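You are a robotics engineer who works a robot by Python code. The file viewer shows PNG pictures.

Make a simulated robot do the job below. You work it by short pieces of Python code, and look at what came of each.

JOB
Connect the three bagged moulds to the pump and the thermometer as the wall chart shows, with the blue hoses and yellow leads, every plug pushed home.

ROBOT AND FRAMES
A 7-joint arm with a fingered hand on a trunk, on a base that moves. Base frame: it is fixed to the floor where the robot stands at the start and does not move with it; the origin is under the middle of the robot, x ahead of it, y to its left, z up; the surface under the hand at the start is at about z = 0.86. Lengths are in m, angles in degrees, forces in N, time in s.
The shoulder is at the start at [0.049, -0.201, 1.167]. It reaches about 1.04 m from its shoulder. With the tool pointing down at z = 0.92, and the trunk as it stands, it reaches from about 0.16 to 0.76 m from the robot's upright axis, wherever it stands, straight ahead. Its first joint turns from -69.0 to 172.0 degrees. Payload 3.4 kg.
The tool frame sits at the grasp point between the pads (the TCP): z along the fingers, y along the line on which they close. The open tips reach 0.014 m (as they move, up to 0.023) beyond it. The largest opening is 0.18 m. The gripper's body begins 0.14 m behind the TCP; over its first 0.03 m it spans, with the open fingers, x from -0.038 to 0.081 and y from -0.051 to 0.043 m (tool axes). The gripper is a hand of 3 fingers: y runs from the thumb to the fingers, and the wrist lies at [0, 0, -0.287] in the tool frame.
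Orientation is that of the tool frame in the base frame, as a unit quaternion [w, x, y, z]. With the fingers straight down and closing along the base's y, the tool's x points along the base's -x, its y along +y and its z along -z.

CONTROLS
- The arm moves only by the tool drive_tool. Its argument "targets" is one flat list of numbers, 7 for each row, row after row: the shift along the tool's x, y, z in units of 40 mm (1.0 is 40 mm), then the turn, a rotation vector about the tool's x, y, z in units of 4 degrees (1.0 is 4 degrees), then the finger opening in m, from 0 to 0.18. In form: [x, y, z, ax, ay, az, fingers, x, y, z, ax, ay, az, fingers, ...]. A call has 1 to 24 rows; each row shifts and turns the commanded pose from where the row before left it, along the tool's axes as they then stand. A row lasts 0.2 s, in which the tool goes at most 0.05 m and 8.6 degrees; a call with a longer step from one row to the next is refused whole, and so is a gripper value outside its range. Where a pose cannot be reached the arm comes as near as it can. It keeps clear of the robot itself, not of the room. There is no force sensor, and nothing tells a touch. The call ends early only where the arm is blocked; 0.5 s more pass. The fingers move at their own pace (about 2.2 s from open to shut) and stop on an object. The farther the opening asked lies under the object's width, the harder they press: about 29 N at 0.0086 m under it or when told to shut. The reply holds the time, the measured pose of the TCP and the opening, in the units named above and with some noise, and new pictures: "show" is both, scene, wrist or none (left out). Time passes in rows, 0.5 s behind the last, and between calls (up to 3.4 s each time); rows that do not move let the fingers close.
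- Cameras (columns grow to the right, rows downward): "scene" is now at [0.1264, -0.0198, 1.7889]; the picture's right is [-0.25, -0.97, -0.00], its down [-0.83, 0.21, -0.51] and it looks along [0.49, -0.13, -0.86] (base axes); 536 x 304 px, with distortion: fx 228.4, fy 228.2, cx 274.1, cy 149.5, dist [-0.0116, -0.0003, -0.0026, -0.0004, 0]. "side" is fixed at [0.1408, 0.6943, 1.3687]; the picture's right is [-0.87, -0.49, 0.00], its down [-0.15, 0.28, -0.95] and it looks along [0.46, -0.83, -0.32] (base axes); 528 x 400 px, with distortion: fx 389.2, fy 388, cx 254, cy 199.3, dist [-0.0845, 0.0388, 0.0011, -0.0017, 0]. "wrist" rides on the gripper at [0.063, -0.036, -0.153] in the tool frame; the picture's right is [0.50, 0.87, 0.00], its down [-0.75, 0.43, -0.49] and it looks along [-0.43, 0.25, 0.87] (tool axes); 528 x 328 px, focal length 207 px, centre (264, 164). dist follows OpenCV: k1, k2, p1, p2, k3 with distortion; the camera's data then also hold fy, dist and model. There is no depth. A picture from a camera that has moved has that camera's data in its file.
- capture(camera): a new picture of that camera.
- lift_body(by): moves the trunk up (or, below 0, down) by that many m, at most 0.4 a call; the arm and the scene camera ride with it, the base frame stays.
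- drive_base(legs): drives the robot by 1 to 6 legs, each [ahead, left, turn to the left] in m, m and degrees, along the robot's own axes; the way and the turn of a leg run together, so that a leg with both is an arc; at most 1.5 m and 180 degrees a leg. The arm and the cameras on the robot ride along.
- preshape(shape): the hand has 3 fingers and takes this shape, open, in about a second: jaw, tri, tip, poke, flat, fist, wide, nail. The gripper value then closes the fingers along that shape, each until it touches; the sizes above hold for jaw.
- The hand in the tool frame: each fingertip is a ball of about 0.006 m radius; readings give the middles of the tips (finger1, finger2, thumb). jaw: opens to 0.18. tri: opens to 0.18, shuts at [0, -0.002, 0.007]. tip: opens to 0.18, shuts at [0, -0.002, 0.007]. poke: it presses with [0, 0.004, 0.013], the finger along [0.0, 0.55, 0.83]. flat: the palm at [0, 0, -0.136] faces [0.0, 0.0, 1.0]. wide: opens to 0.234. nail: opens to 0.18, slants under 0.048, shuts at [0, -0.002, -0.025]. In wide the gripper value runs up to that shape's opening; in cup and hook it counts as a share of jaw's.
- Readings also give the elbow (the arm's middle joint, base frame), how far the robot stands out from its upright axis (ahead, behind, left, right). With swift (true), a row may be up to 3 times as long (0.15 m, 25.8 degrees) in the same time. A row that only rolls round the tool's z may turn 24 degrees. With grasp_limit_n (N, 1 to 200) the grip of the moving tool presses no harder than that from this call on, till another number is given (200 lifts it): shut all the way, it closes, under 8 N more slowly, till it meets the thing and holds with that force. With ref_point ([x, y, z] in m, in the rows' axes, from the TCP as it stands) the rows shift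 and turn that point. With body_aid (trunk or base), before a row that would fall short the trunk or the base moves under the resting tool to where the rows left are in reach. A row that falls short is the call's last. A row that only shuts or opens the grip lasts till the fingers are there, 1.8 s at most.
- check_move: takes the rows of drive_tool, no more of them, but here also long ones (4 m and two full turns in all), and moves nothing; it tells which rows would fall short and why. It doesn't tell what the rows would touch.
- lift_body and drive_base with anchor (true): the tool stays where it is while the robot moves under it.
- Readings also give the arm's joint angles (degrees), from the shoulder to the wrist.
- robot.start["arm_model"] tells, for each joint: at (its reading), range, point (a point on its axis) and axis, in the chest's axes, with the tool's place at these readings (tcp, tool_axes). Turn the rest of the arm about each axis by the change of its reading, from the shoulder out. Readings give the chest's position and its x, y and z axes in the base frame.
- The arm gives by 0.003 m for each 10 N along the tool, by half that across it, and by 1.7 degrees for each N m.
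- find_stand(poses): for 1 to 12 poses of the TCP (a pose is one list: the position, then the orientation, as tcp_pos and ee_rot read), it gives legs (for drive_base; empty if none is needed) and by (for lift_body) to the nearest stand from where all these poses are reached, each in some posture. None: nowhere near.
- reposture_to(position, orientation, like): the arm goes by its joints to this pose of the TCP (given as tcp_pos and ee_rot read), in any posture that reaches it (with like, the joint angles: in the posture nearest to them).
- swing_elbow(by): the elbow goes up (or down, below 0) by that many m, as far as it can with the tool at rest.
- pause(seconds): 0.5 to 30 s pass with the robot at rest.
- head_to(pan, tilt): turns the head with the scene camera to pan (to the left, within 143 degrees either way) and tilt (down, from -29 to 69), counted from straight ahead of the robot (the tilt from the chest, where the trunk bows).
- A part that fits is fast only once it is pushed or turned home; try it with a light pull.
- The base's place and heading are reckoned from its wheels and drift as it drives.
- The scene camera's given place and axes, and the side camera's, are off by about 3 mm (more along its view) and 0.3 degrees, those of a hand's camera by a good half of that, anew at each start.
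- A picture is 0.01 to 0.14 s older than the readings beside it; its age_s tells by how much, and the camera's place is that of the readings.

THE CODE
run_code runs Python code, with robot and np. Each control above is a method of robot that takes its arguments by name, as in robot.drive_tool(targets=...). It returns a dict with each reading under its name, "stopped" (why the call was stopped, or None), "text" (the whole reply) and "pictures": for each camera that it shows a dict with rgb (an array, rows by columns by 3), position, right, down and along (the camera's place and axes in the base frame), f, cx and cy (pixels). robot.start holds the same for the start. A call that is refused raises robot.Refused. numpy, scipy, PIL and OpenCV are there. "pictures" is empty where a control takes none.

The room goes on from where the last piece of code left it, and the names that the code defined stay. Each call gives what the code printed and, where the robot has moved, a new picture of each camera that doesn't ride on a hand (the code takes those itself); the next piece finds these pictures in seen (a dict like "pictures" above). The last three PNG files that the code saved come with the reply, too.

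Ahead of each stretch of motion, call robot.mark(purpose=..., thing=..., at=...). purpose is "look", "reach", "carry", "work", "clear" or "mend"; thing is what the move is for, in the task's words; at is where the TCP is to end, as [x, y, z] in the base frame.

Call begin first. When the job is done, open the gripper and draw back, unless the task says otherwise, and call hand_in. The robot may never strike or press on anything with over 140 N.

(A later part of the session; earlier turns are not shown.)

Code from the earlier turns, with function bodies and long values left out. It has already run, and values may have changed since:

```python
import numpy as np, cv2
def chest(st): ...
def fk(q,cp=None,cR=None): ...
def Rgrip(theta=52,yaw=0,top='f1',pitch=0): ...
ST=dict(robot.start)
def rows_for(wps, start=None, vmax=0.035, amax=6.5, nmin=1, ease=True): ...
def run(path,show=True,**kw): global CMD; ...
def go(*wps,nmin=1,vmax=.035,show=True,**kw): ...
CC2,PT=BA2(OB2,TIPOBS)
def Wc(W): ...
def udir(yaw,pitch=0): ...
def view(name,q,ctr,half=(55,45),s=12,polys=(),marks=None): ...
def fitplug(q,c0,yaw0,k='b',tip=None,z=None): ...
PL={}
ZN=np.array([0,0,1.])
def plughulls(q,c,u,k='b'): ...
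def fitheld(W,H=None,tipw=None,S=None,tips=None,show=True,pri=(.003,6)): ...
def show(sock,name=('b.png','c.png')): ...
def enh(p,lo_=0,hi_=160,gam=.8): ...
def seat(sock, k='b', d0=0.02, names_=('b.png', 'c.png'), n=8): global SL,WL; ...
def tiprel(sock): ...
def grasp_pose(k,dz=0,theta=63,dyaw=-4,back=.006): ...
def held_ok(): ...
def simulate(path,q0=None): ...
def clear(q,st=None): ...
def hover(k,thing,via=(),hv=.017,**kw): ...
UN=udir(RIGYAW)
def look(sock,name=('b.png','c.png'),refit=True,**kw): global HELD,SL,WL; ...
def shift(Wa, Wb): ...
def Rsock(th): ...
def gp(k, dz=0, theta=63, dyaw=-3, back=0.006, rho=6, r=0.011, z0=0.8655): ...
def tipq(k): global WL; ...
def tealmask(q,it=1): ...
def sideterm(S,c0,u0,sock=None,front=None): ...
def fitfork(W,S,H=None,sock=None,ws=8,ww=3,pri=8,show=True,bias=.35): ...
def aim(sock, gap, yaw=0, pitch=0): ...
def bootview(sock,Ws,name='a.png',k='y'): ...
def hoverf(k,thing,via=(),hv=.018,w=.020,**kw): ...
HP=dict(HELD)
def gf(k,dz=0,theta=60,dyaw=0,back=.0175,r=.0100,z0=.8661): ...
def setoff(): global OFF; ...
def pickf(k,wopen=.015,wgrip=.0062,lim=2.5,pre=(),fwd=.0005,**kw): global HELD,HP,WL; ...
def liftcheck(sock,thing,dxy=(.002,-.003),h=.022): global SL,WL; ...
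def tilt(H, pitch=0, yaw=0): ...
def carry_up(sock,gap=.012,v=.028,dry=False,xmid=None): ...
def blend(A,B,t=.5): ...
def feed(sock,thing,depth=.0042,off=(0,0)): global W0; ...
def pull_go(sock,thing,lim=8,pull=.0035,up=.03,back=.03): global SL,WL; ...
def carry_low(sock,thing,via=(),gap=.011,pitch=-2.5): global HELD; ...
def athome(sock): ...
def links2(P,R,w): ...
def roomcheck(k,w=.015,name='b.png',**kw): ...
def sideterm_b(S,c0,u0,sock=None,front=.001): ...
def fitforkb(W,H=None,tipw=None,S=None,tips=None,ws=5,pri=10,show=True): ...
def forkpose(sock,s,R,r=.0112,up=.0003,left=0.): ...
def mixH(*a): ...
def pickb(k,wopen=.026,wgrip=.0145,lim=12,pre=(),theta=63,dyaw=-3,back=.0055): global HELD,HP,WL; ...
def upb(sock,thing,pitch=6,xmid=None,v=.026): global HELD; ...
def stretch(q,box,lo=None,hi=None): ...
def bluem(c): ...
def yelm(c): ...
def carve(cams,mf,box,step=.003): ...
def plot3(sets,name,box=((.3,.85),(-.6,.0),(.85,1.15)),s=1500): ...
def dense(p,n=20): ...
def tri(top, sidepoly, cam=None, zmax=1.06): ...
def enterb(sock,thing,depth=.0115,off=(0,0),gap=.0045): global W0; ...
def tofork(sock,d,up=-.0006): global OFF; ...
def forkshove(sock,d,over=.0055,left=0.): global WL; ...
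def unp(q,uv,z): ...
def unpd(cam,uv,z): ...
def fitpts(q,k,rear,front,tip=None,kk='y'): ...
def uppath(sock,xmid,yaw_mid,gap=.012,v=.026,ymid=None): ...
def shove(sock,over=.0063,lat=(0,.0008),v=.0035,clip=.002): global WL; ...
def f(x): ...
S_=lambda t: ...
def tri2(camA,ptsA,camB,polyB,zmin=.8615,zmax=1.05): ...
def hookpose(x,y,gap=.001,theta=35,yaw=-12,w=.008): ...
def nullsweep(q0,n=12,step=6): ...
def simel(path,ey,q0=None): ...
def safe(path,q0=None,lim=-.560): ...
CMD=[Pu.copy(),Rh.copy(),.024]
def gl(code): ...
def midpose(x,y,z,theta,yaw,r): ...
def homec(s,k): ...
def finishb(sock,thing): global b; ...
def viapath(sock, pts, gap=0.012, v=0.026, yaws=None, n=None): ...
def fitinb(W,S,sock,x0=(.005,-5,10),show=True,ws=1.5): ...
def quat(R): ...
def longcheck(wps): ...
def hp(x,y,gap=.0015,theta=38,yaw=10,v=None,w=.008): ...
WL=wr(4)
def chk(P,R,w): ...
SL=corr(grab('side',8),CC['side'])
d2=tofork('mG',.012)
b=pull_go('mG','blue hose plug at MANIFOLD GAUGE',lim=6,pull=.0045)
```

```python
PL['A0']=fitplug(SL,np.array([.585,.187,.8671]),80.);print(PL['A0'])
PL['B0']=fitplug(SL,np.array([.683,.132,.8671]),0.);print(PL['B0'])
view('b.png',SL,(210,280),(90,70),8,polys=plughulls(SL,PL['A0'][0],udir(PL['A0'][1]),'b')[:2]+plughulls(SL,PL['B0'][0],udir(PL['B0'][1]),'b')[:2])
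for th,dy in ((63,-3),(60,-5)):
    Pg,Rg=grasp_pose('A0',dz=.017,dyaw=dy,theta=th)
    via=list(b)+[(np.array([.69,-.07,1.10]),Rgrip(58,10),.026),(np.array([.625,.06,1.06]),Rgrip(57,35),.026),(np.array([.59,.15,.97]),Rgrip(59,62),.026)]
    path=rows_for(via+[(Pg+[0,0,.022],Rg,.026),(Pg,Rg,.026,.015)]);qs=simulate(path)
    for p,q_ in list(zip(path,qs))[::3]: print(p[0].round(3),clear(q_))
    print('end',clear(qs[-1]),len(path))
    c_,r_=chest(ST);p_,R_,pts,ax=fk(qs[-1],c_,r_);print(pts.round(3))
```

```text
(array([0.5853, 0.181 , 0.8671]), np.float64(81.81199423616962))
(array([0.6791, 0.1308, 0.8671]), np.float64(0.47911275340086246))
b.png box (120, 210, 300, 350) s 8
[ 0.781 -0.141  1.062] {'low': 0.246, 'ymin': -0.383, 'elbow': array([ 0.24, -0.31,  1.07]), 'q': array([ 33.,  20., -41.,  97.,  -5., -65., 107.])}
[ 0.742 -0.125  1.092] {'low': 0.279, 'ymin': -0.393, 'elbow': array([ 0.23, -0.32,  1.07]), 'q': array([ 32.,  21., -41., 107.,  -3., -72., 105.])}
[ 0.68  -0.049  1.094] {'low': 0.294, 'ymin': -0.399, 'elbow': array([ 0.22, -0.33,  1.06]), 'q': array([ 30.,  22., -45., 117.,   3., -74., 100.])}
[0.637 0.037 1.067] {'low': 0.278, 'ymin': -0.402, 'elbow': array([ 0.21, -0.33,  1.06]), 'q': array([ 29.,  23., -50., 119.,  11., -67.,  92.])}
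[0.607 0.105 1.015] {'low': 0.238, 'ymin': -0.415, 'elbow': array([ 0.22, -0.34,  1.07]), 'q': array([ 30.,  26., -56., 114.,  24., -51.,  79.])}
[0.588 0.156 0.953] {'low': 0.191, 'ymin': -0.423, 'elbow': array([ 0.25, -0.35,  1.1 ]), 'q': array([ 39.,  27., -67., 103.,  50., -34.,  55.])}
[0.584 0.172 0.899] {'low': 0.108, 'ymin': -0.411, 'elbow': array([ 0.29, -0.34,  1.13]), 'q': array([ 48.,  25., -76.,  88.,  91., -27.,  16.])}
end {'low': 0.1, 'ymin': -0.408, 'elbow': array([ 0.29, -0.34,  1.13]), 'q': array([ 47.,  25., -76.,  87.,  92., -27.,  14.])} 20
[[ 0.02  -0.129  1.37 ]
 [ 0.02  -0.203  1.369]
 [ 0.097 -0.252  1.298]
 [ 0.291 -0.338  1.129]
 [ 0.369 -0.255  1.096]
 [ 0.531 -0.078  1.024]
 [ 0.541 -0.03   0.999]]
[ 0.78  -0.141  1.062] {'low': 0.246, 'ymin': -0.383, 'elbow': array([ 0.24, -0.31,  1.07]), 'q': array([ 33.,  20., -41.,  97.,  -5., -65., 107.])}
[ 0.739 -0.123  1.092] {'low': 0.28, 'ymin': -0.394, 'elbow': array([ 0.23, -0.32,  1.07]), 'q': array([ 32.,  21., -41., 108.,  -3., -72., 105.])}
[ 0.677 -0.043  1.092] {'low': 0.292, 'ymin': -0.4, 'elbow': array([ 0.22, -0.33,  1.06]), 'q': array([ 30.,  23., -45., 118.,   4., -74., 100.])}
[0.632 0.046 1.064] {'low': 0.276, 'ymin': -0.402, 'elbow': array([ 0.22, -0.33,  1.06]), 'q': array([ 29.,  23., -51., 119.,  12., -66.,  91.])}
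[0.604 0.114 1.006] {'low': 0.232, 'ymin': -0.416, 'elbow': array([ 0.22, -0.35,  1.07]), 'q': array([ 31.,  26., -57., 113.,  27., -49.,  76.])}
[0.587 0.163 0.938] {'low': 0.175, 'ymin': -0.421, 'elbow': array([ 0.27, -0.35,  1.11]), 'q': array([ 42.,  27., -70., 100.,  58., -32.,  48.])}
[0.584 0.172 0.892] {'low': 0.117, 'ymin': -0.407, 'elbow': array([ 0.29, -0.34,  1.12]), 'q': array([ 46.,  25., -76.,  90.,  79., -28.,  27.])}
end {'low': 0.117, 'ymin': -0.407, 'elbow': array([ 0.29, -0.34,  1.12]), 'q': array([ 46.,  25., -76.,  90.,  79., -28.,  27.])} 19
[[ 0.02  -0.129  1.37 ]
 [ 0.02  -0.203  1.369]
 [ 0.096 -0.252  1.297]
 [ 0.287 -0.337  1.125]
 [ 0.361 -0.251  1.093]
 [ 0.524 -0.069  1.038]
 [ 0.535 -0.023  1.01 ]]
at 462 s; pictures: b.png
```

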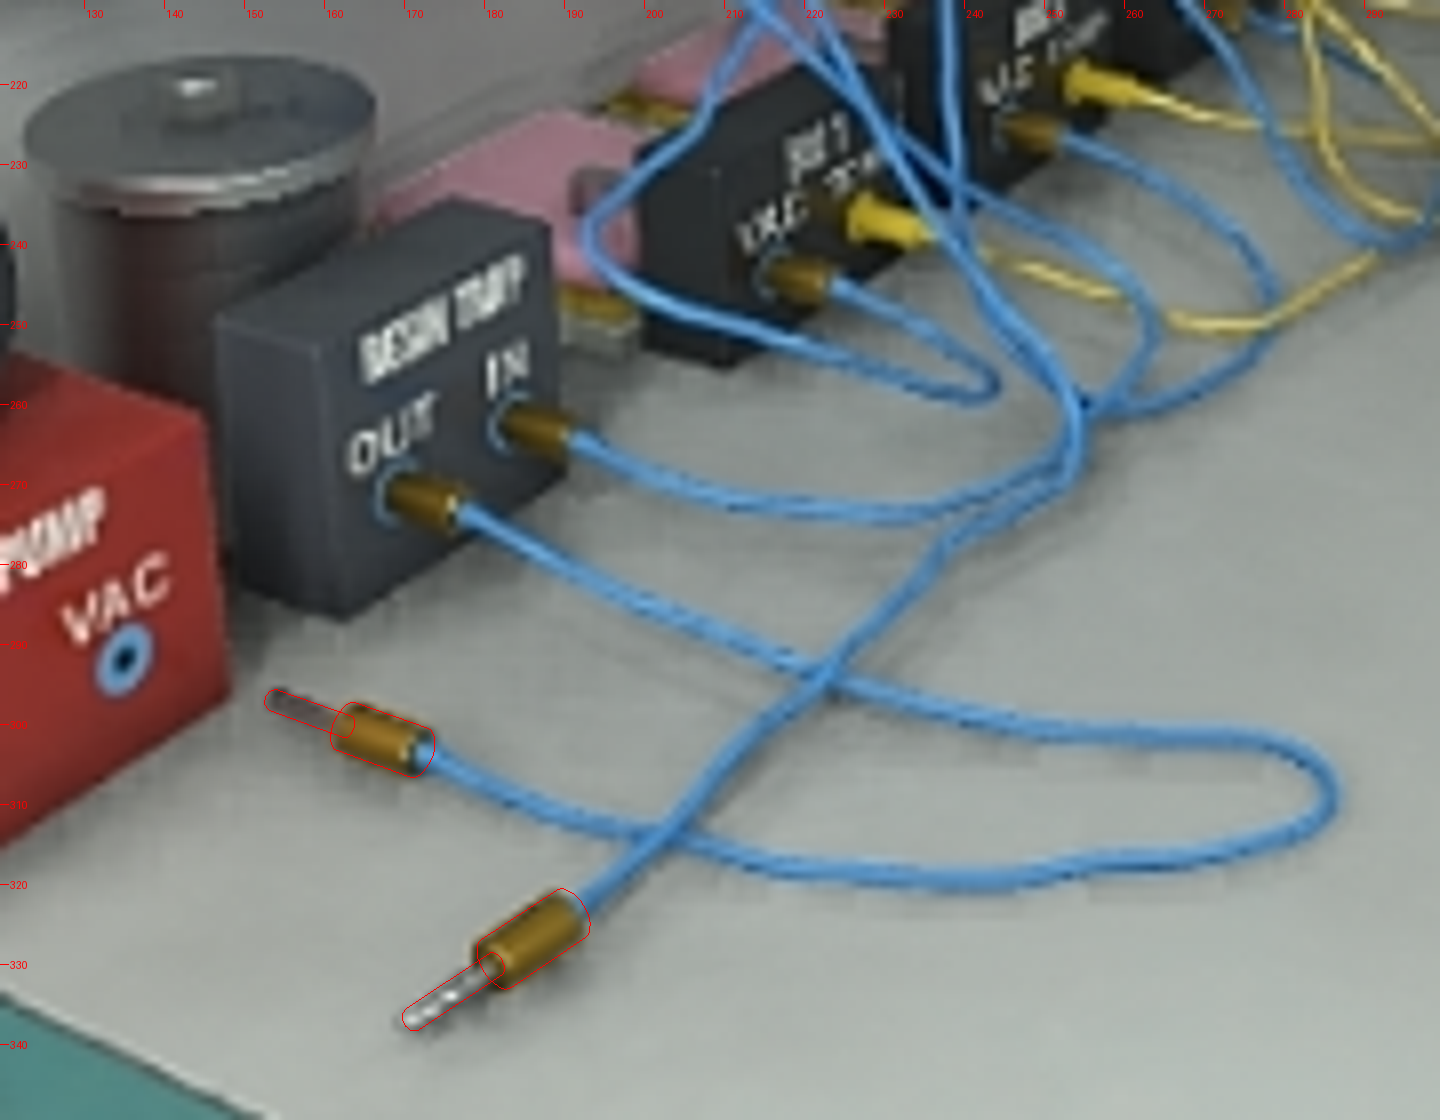

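```python
via=list(b)+[(np.array([.69,-.07,1.10]),Rgrip(58,12),.026),(np.array([.625,.06,1.06]),Rgrip(57,42),.026),(np.array([.59,.15,.97]),Rgrip(58,68),.026,.028)]
ok=hover('A0','blue hose plug for GAUGE IN',via=via,dyaw=-3,theta=59)
setoff();roomcheck('A0',w=.026,theta=59,dyaw=-3,back=.0055,r=.0151,z0=.8680)
```

```text
predicted {'low': 0.12, 'ymin': -0.397, 'elbow': array([ 0.28, -0.33,  1.11]), 'q': array([ 44.,  23., -70.,  89.,  80., -34.,  22.])} min y -0.429 max j7 107.0
t 466.7 stop None tcp [0.5858, 0.1708, 0.8922] err mm [ 1.8 -1.6  0.3] deg [-0.   0.2  0.1] w 0.0249 
   q [43.5, 23.1, -68.7, 88.6, 80.0, -35.4, 21.9] elb [0.2806, -0.3258, 1.1102] tips [[0.0176, 0.0103, 0.0073], [-0.017, 0.0101, 0.0068], [0.0002, -0.0192, 0.0083]]
A0 (array([0.5856, 0.1861, 0.8671]), np.float64(82.6325930558895)) moved mm [0.3 5.1 0. ]
a.png box (197, 90, 307, 174) s 11
OFF [ 1.7753 -0.2472  0.6486]
thumb least room 12.1 mm at link point 16 [0.515 0.117 0.883]
f2 least room -0.6 mm at link point 9 [0.618 0.135 0.873]
b.png box (100, 80, 360, 300) s 5
at 467 s; pictures: scene, side, a.png, b.png
```

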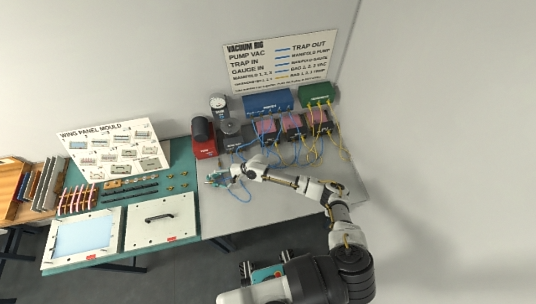

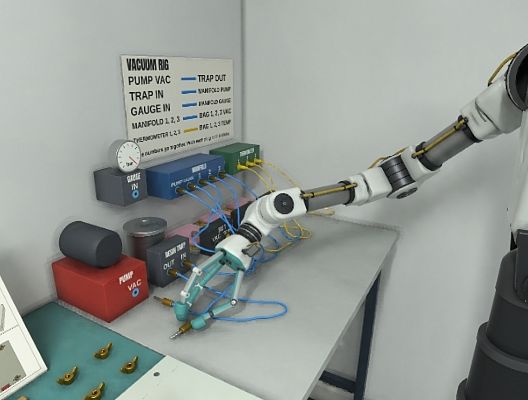

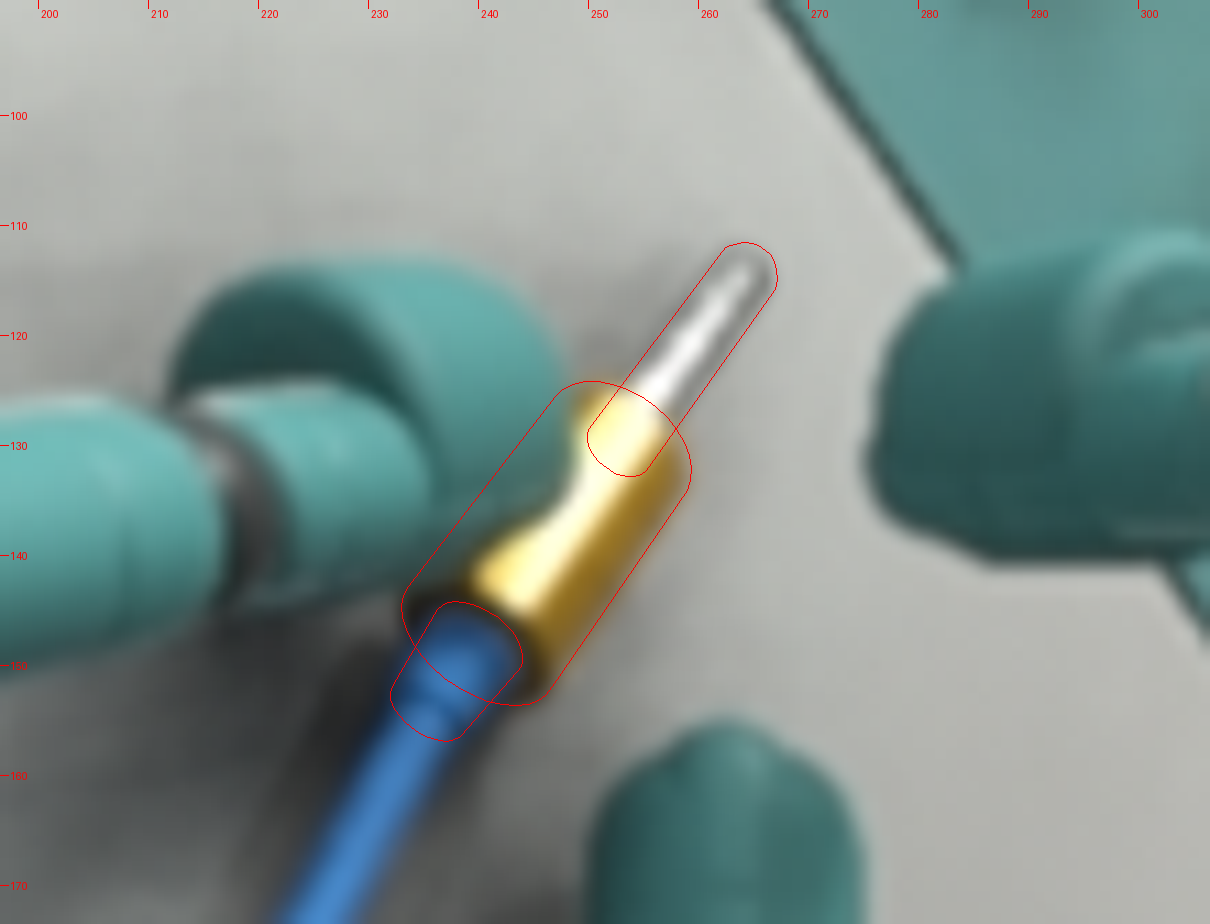

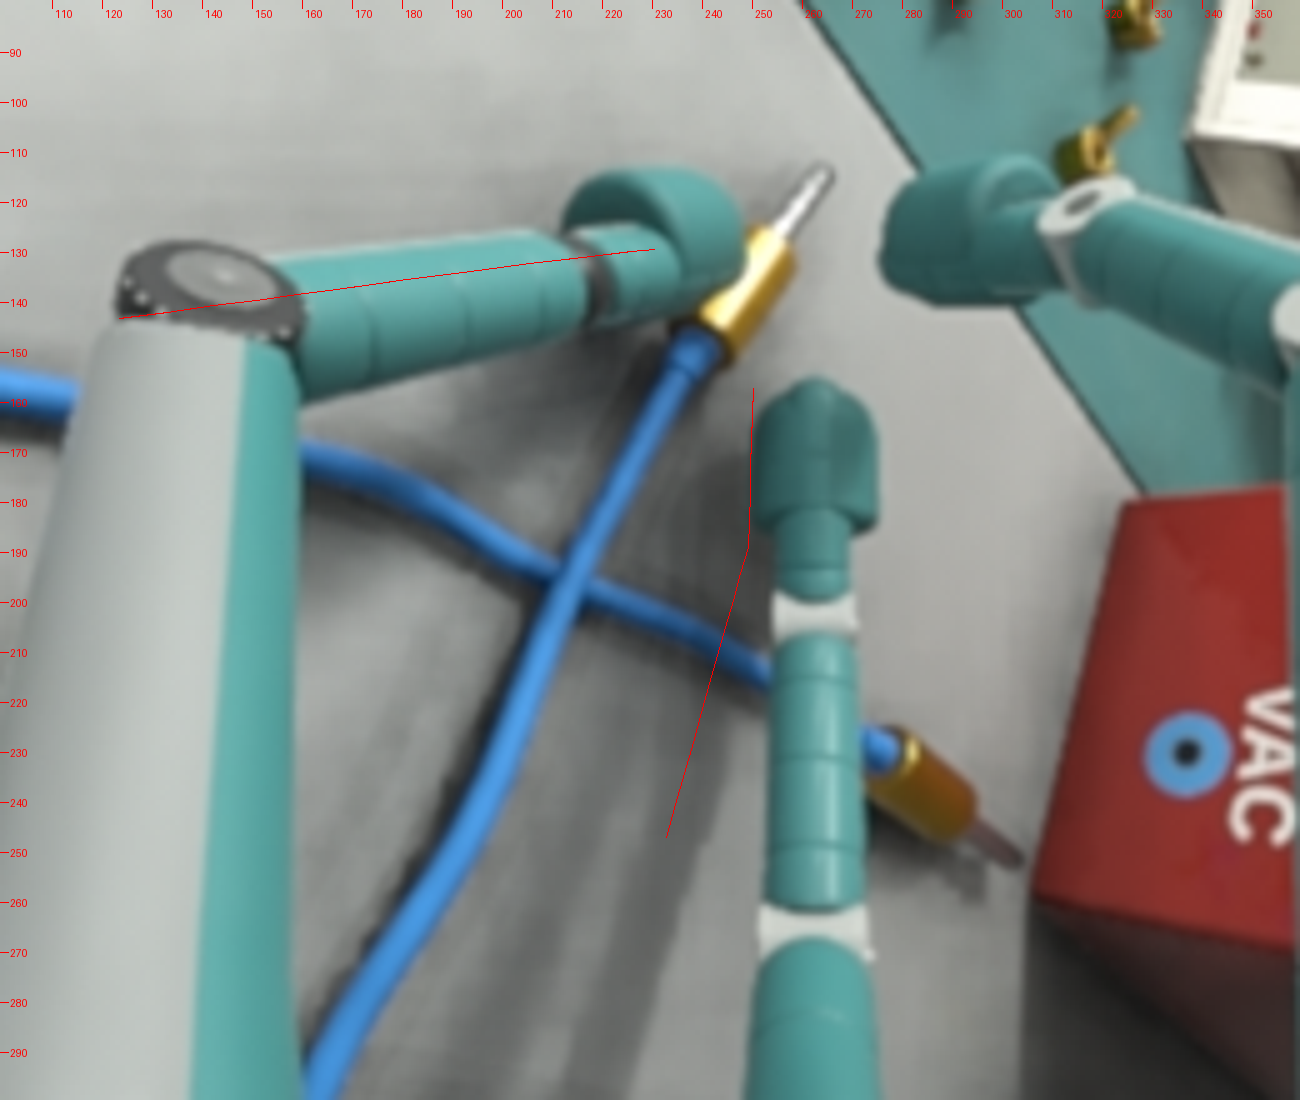

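```python
Pg,Rg=gf('A0',theta=59,dyaw=-3,back=.006,r=.0151,z0=.8663)
robot.mark(purpose='reach',thing='blue hose plug for GAUGE IN',at=Pg.tolist())
ok=pickb('A0',wgrip=.013,lim=7,theta=59,dyaw=-3,back=.006);print(ok,ST['width'])
```

```text
t 468.1 stop None tcp [0.5841, 0.1772, 0.8783] err mm [ 1.4 -1.1  1.6] deg [ 0.1 -0.1 -0.3] w 0.0253 
   q [42.9, 21.7, -68.8, 86.2, 81.1, -34.9, 18.9] elb [0.2818, -0.3171, 1.1057] tips [[0.0176, 0.0103, 0.0073], [-0.0164, 0.0101, 0.0066], [-0.0003, -0.0188, 0.0071]]
t 469.3 stop None tcp [0.5834, 0.1767, 0.8762] err mm [ 0.7 -1.6  0.5] deg [-0.  -0.1  0.3] w 0.0158 
   q [43.0, 21.5, -68.6, 85.5, 82.4, -35.2, 17.4] elb [0.2808, -0.3128, 1.107] tips [[0.0066, 0.004, 0.0059], [-0.0109, 0.0075, 0.0073], [0.0, -0.0135, 0.0059]]
A0 (array([0.585 , 0.1866, 0.8671]), np.float64(85.27599909113641)) moved mm [-0.6  0.5  0. ]
a.png box (209, 93, 319, 177) s 11
fit-cmd mm [ 0.4 -0.5  0.6] deg [-0.01 -0.06  0.17]
along [ 0.1 -6.7 -6.2] left [  0.2 -11.   12.7] z [879.9 867.7 867.4]
a.png box (225, 100, 305, 170) s 12
held c [-3.  -1.3 12.4] [0.492 0.174 0.853]
True 0.0158
at 469 s; pictures: scene, side, a.png
```

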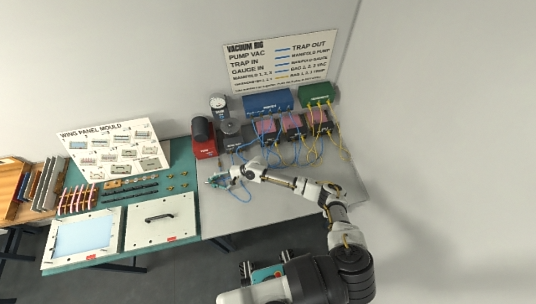

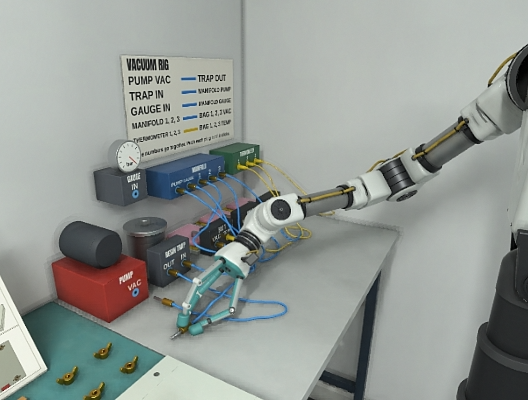

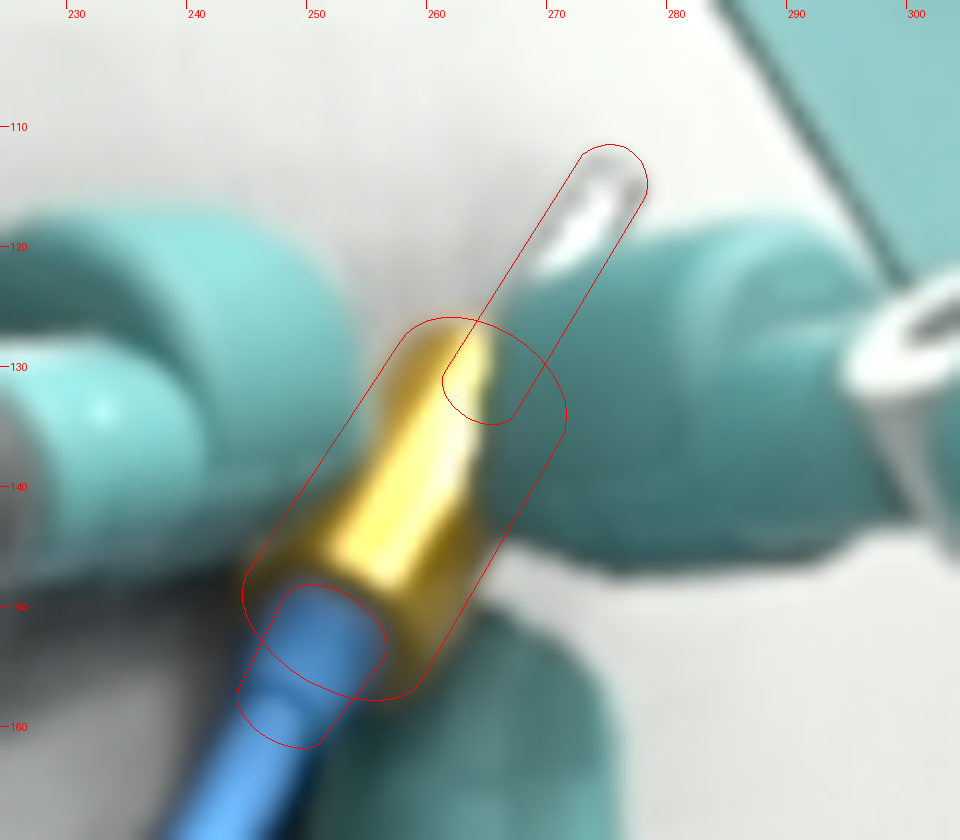

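```python
HELD=tilt(HP,pitch=1)
pth=viapath('gauge',[(.592,.165,.97),(.625,.125,1.05),(.685,.078,1.09)],v=.02)
qs=simulate(pth)
for p,q_ in list(zip(pth,qs))[::2]: print(p[0].round(3),clear(q_))
print(len(pth),pth[-1][0].round(4),clear(qs[-1]),safe(pth))
```

```text
[0.583 0.177 0.899] {'low': 0.129, 'ymin': -0.398, 'elbow': array([ 0.28, -0.33,  1.11]), 'q': array([ 43.,  23., -70.,  91.,  74., -34.,  29.])}
[0.587 0.172 0.937] {'low': 0.182, 'ymin': -0.404, 'elbow': array([ 0.25, -0.33,  1.09]), 'q': array([ 38.,  24., -67., 101.,  46., -36.,  57.])}
[0.593 0.164 0.974] {'low': 0.202, 'ymin': -0.386, 'elbow': array([ 0.22, -0.32,  1.06]), 'q': array([ 31.,  21., -60., 107.,  27., -45.,  73.])}
[0.603 0.15  1.009] {'low': 0.223, 'ymin': -0.359, 'elbow': array([ 0.21, -0.29,  1.04]), 'q': array([ 28.,  17., -57., 111.,  13., -55.,  83.])}
[0.618 0.133 1.039] {'low': 0.246, 'ymin': -0.328, 'elbow': array([ 0.21, -0.26,  1.03]), 'q': array([ 27.,  12., -54., 112.,   3., -64.,  91.])}
[0.638 0.112 1.065] {'low': 0.266, 'ymin': -0.296, 'elbow': array([ 0.21, -0.23,  1.03]), 'q': array([ 28.,   7., -53., 111.,  -6., -72.,  97.])}
[0.664 0.091 1.083] {'low': 0.28, 'ymin': -0.265, 'elbow': array([ 0.23, -0.19,  1.04]), 'q': array([ 30.,   3., -52., 106., -13., -78., 102.])}
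[0.696 0.072 1.091] {'low': 0.284, 'ymin': -0.234, 'elbow': array([ 0.25, -0.16,  1.06]), 'q': array([ 33.,  -2., -50.,  98., -19., -82., 108.])}
[0.733 0.061 1.092] {'low': 0.281, 'ymin': -0.207, 'elbow': array([ 0.27, -0.14,  1.08]), 'q': array([ 37.,  -6., -49.,  87., -24., -83., 114.])}
[0.757 0.06  1.091] {'low': 0.28, 'ymin': -0.205, 'elbow': array([ 0.28, -0.13,  1.09]), 'q': array([ 40.,  -7., -48.,  83., -22., -80., 115.])}
pred {'low': 0.28, 'ymin': -0.204, 'elbow': array([ 0.28, -0.13,  1.09]), 'q': array([ 40.,  -7., -48.,  82., -22., -79., 115.])} min y -0.406 low 0.129
20 [0.7625 0.0597 1.0909] {'low': 0.28, 'ymin': -0.204, 'elbow': array([ 0.28, -0.13,  1.09]), 'q': array([ 40.,  -7., -48.,  82., -22., -79., 115.])} True
at 469 s; pictures: none, as the robot has not moved
```

```python
robot.mark(purpose='carry',thing='blue hose plug for GAUGE IN',at=pth[-1][0].tolist())
go((CMD[0]+[0,0,.014],CMD[1],CMD[2],.006))
if held_ok():
    run(pth);print(held_ok());look('gauge',pri=(.002,2.5));view('a.png',enh(Wc(WL),0,170),(277,118),(18,15),26)
```

```text
t 470.6 stop None tcp [0.5847, 0.1773, 0.8894] err mm [ 2.  -1.  -0.3] deg [ 0.1 -0.1  0. ] w 0.0167 
   q [43.4, 22.2, -68.6, 87.6, 80.8, -35.7, 20.1] elb [0.2799, -0.3216, 1.1091] tips [[0.0066, 0.0044, 0.0056], [-0.0108, 0.0053, 0.0077], [-0.0005, -0.0141, 0.006]]
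t 475.0 stop None tcp [0.7635, 0.0582, 1.0901] err mm [ 1.  -1.5 -0.8] deg [ 0.1  0.3 -0. ] w 0.0159 
   q [39.0, -7.8, -45.9, 81.4, -23.5, -78.6, 113.3] elb [0.2742, -0.1261, 1.0872] tips [[0.0073, 0.004, 0.0047], [-0.0108, 0.0053, 0.0077], [-0.0003, -0.014, 0.0061]]
True
rings {'gauge': (0.1, -0.0, 1.01), 'pump': (-0.0, 0.0, 1.0)}
fit-cmd mm [ 0.7 -1.7 -0.4] deg [ 0.07  0.28 -0.08]
held dx mm [-1.1  1.7  0.8] yaw,pitch [-1.1  0.6] tipdist [12.8 10.9 11.2] tool c [-1.9 -2.6 10.8] u [0.504 0.202 0.84 ]
tip-socket mm: along -12.5 left -0.7 up 0.1 | yaw -1.2 pitch 0.3
b.png box (228, 98, 308, 168) s 14
c.png box (116, 175, 172, 211) s 20
a.png box (259, 103, 295, 133) s 26
at 475 s; pictures: scene, side, b.png, c.png, a.png
```

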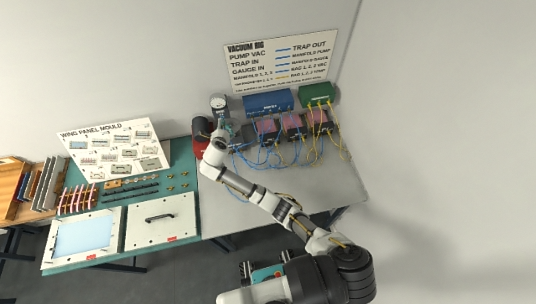

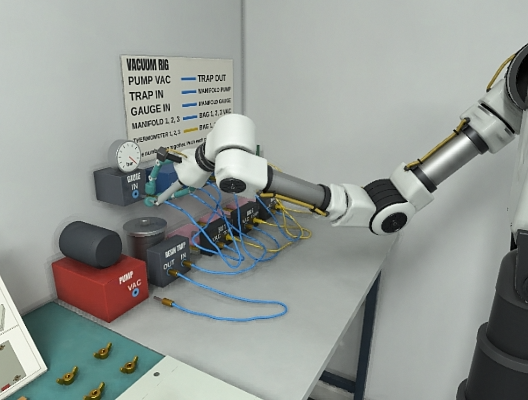

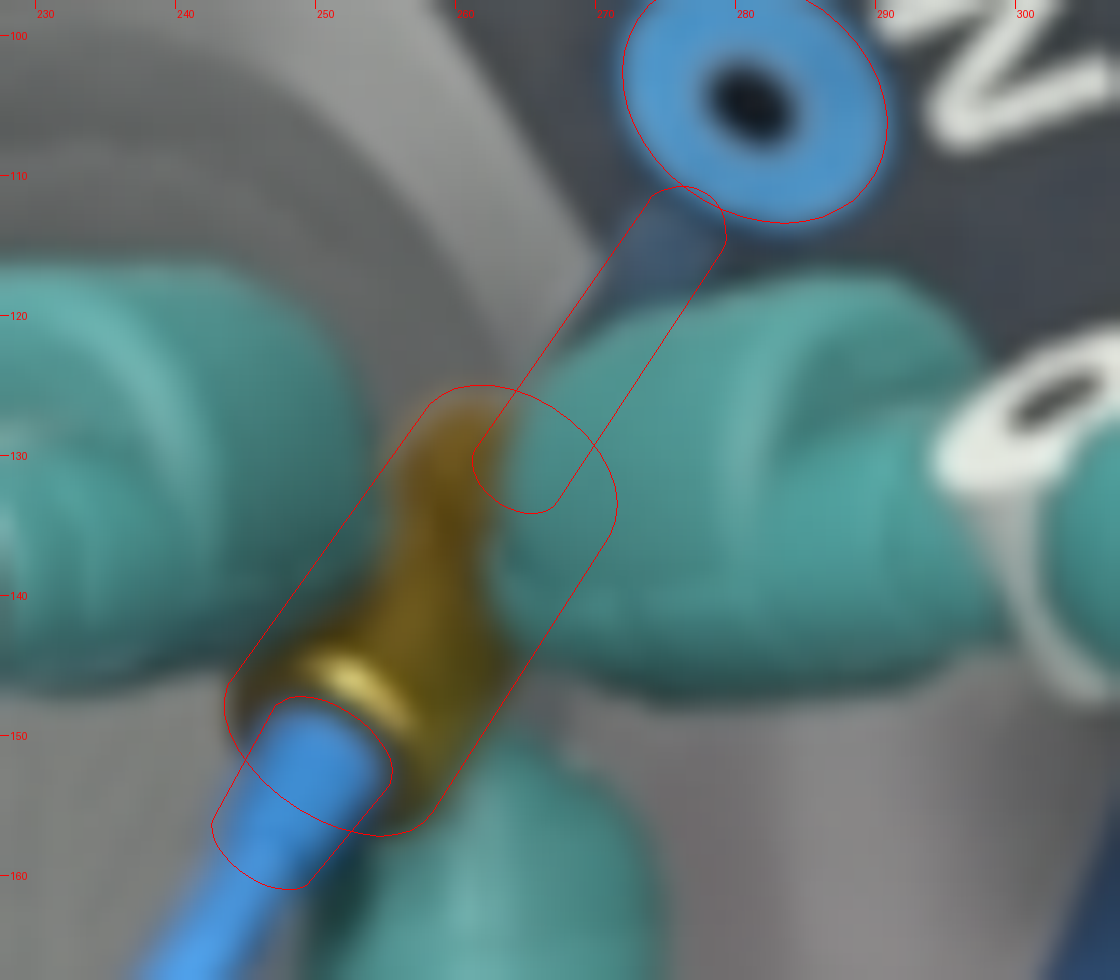

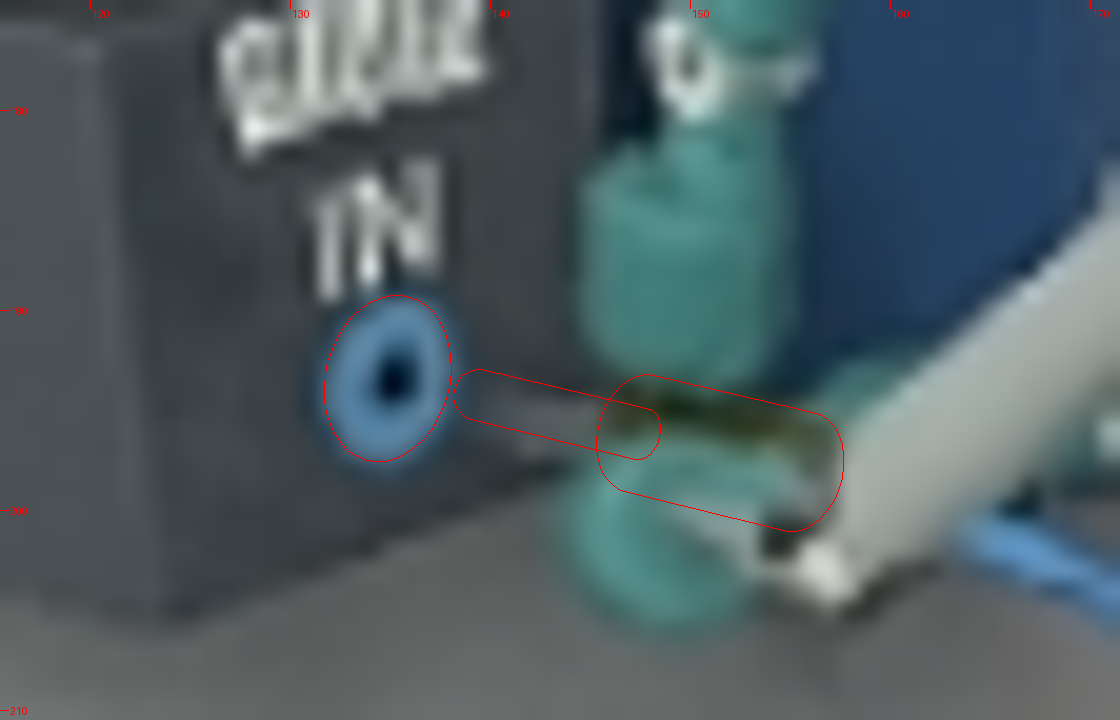

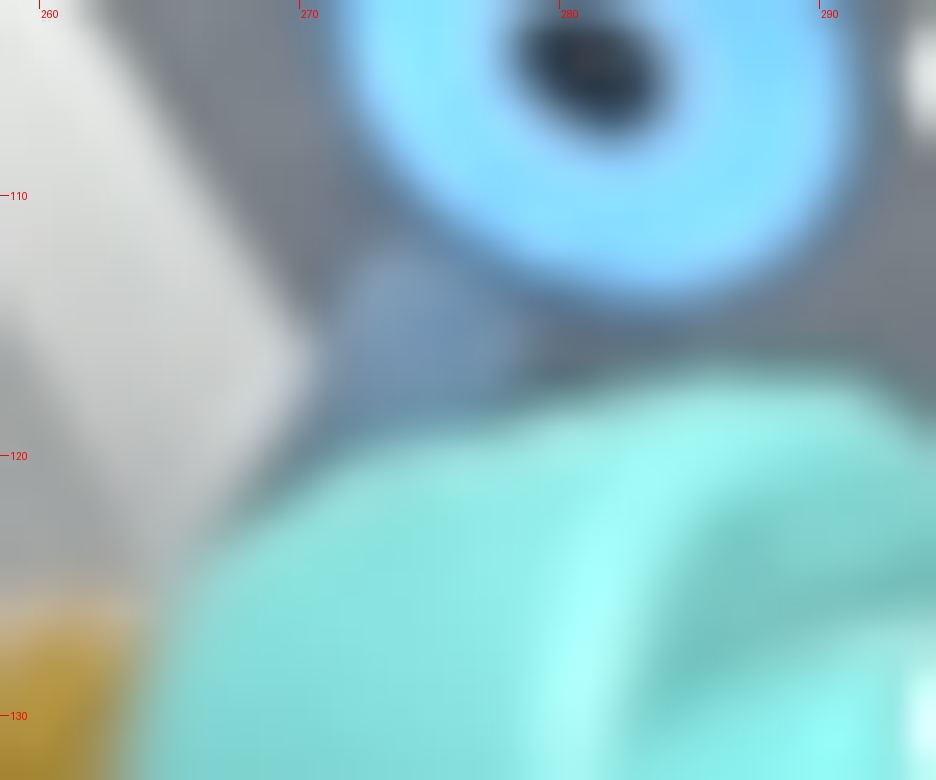

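```python
HELD=fitheld(WL,tipw=(275.3,114.4),pri=(.002,2.));show('gauge')
```

```text
held dx mm [-0.3  0.1 -0.1] yaw,pitch [-0.2 -1.4] tipdist [12.9 11.1 11.1] tool c [-2.1 -2.7 10.6] u [0.485 0.195 0.853]
tip-socket mm: along -12.7 left -0.8 up -1.0 | yaw -1.3 pitch -1.0
b.png box (228, 98, 308, 168) s 14
c.png box (116, 175, 172, 211) s 20
at 475 s; pictures: b.png, c.png
```

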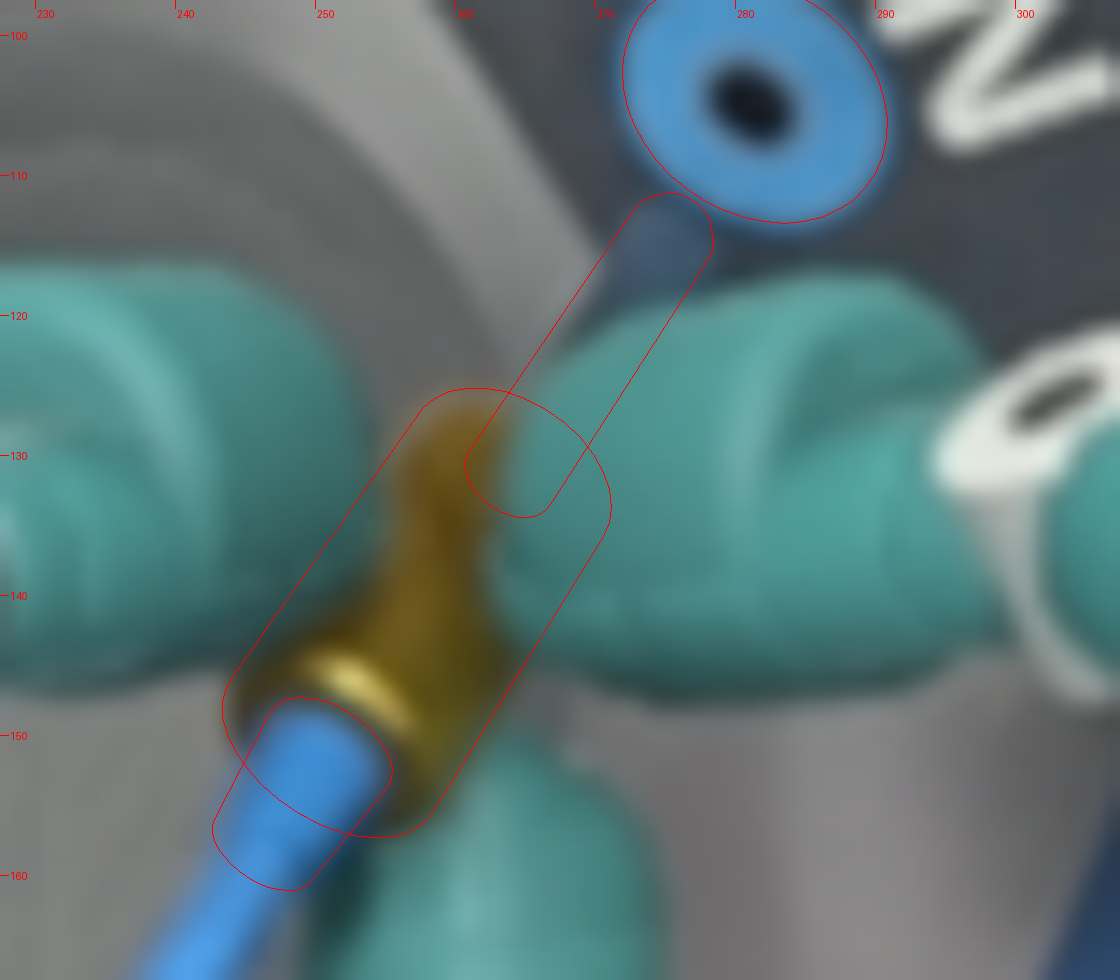

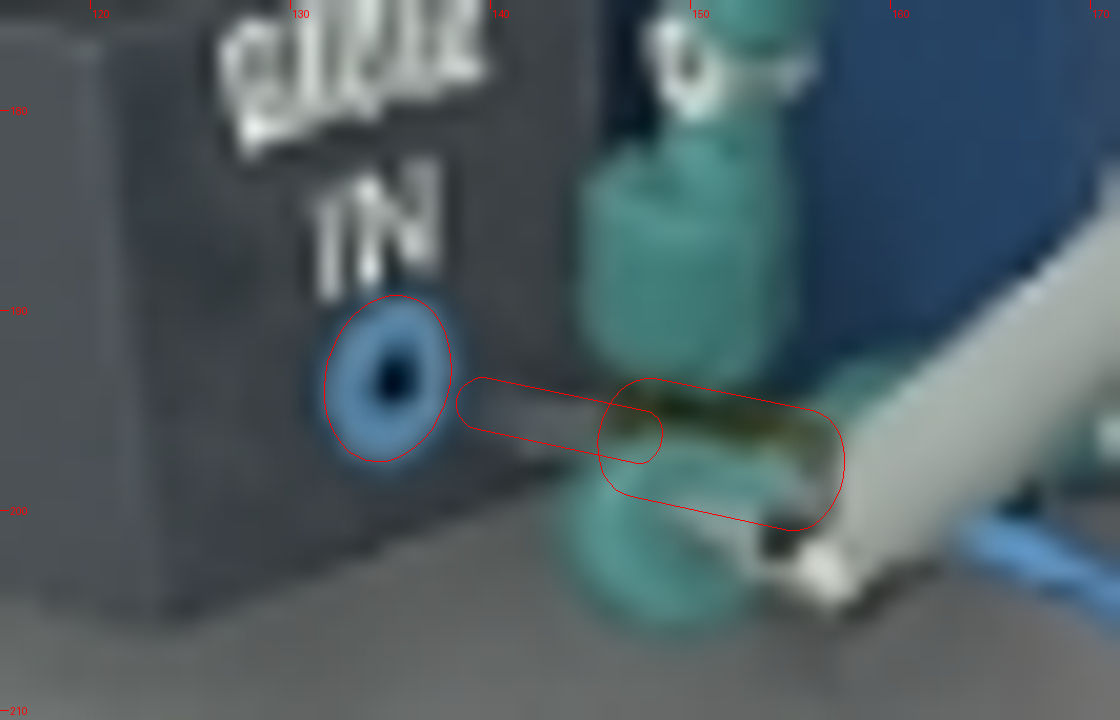

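```python
d=enterb('gauge','blue hose plug at GAUGE IN',depth=.0138);print(d)
```

```text
t 477.2 stop None tcp [0.7885, 0.0589, 1.0914] err mm [-0.3  0.2  0.5] deg [-0.   0.3  0.1] w 0.0162 
   q [41.4, -7.0, -45.8, 77.3, -21.5, -74.2, 113.3] elb [0.2878, -0.1324, 1.098] tips [[0.0051, 0.0031, 0.0048], [-0.0128, 0.0061, 0.0076], [-0.0012, -0.0139, 0.0077]]
rings {'pump': (-0.0, 0.2, 1.02)}
fit-cmd mm [-1.1 -0.9  0.2] deg [-0.06  0.26  0.11]
held dx mm [ 0.7 -1.  -2.4] yaw,pitch [-0.6  2.2] tipdist [13.3 11.6 11.4] tool c [-4.1 -2.7 12.5] u [0.507 0.221 0.833]
tip-socket mm: along 12.6 left -0.6 up -0.2 | yaw -0.4 pitch 2.2
b.png box (228, 98, 308, 168) s 14
c.png box (116, 175, 172, 211) s 20
tips (along,left,up) mm
 [[-31.   -0.6  11.4]
 [-36.7 -11.8  -2. ]
 [-34.9  11.2  -2.1]]
0.012632719649416724
at 477 s; pictures: scene, side, b.png, c.png
```

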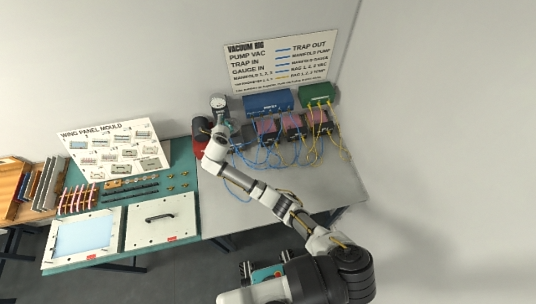

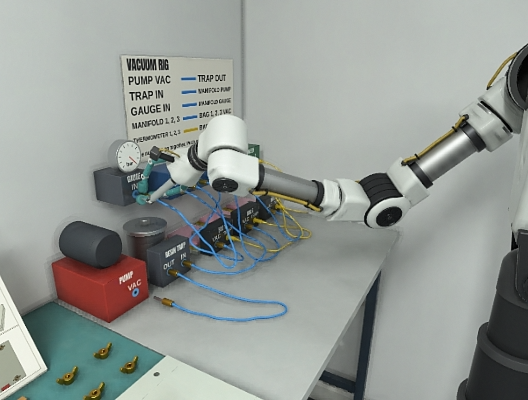

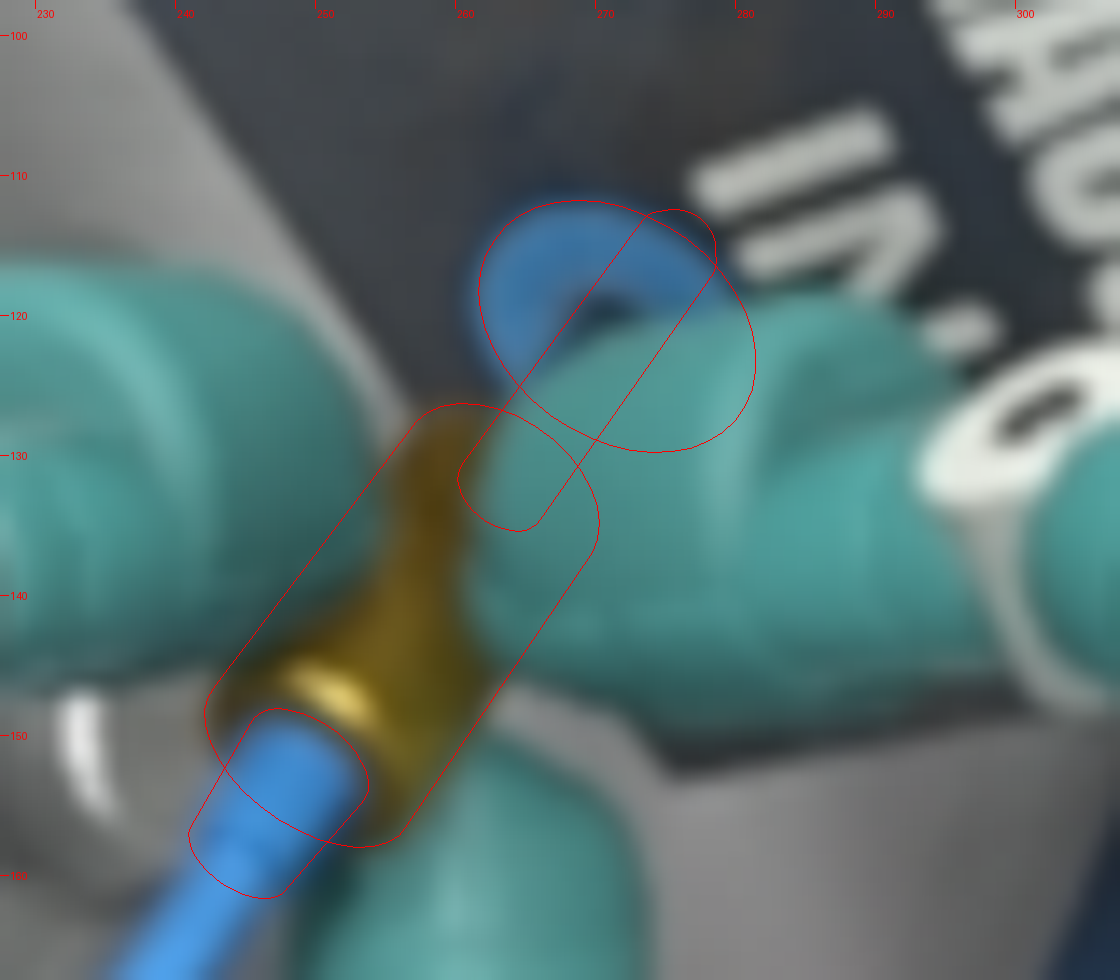

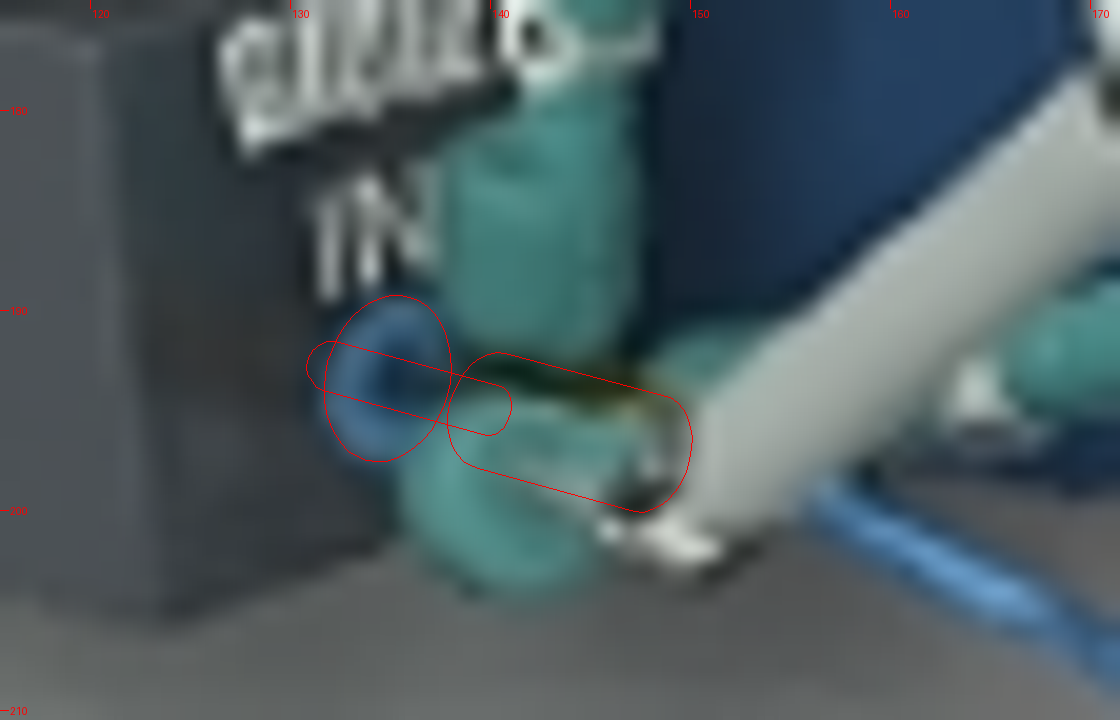

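```python
robot.mark(purpose='work',thing='blue hose plug at GAUGE IN',at=(PT['gauge']-UN*.032+ZN*.008).tolist())
d2=tofork('gauge',.0115)
if .009<d2<.0155: print('home',forkshove('gauge',d2+.0005))
else: print('depth odd',d2)
```

```text
t 478.6 stop None tcp [0.7718, 0.0583, 1.0903] err mm [ 1.3 -0.8  0.8] deg [ 0.1  0.1 -0.1] w 0.0255 
   q [38.0, -4.4, -46.1, 83.9, -20.5, -73.0, 110.3] elb [0.2706, -0.1451, 1.0825] tips [[0.0149, 0.0087, 0.0069], [-0.0159, 0.0091, 0.0073], [0.0001, -0.0184, 0.0076]]
rings {'pump': (-0.0, 0.2, 1.01)}
fit-cmd mm [ 0.7 -0.6  0.5] deg [ 0.04  0.08 -0.05]
depth mm wrist 11.8 side 10.5 | tips along [-40.  -53.  -52.6]
b.png box (221, 94, 311, 170) s 12
c.png box (116, 175, 172, 211) s 18
tips (along,left,up) mm
 [[-40.    0.2  19.2]
 [-53.  -15.5  -3.9]
 [-52.6  16.3  -4. ]]
trim [ 0.4 -0.3 -0.2]
rings {'pump': (0.0, 0.1, 1.0)}
fit-cmd mm [ 0.2 -1.1  0.5] deg [ 0.01  0.05 -0.05]
tips (along,left,up) mm
 [[-46.4   0.2  10.1]
 [-51.5  -8.5   1.5]
 [-51.6   8.3  -0.5]]
t 482.3 stop None tcp [0.7943, 0.0585, 1.0913] err mm [-6.1  0.3  2.2] deg [ 0.   0.2 -0.1] w 0.013 
   q [41.3, -4.9, -45.9, 78.3, -18.5, -70.3, 110.8] elb [0.2886, -0.1456, 1.0948] tips [[0.0051, 0.0031, 0.0052], [-0.0097, 0.005, 0.0062], [-0.0002, -0.0103, 0.0068]]
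rings {'pump': (-0.1, 0.1, 1.0)}
fit-cmd mm [-6.7  0.   2.3] deg [-0.03  0.25  0.03]
tips (along,left,up) mm
 [[-24.6   0.4  11.7]
 [-29.7  -8.7   0.9]
 [-28.9   9.3   1.1]]
advance 29.6, arm gives 6.7
t.png box (232, 118, 282, 168) s 14
home True
at 482 s; pictures: scene, side, c.png, t.png, a.png
```

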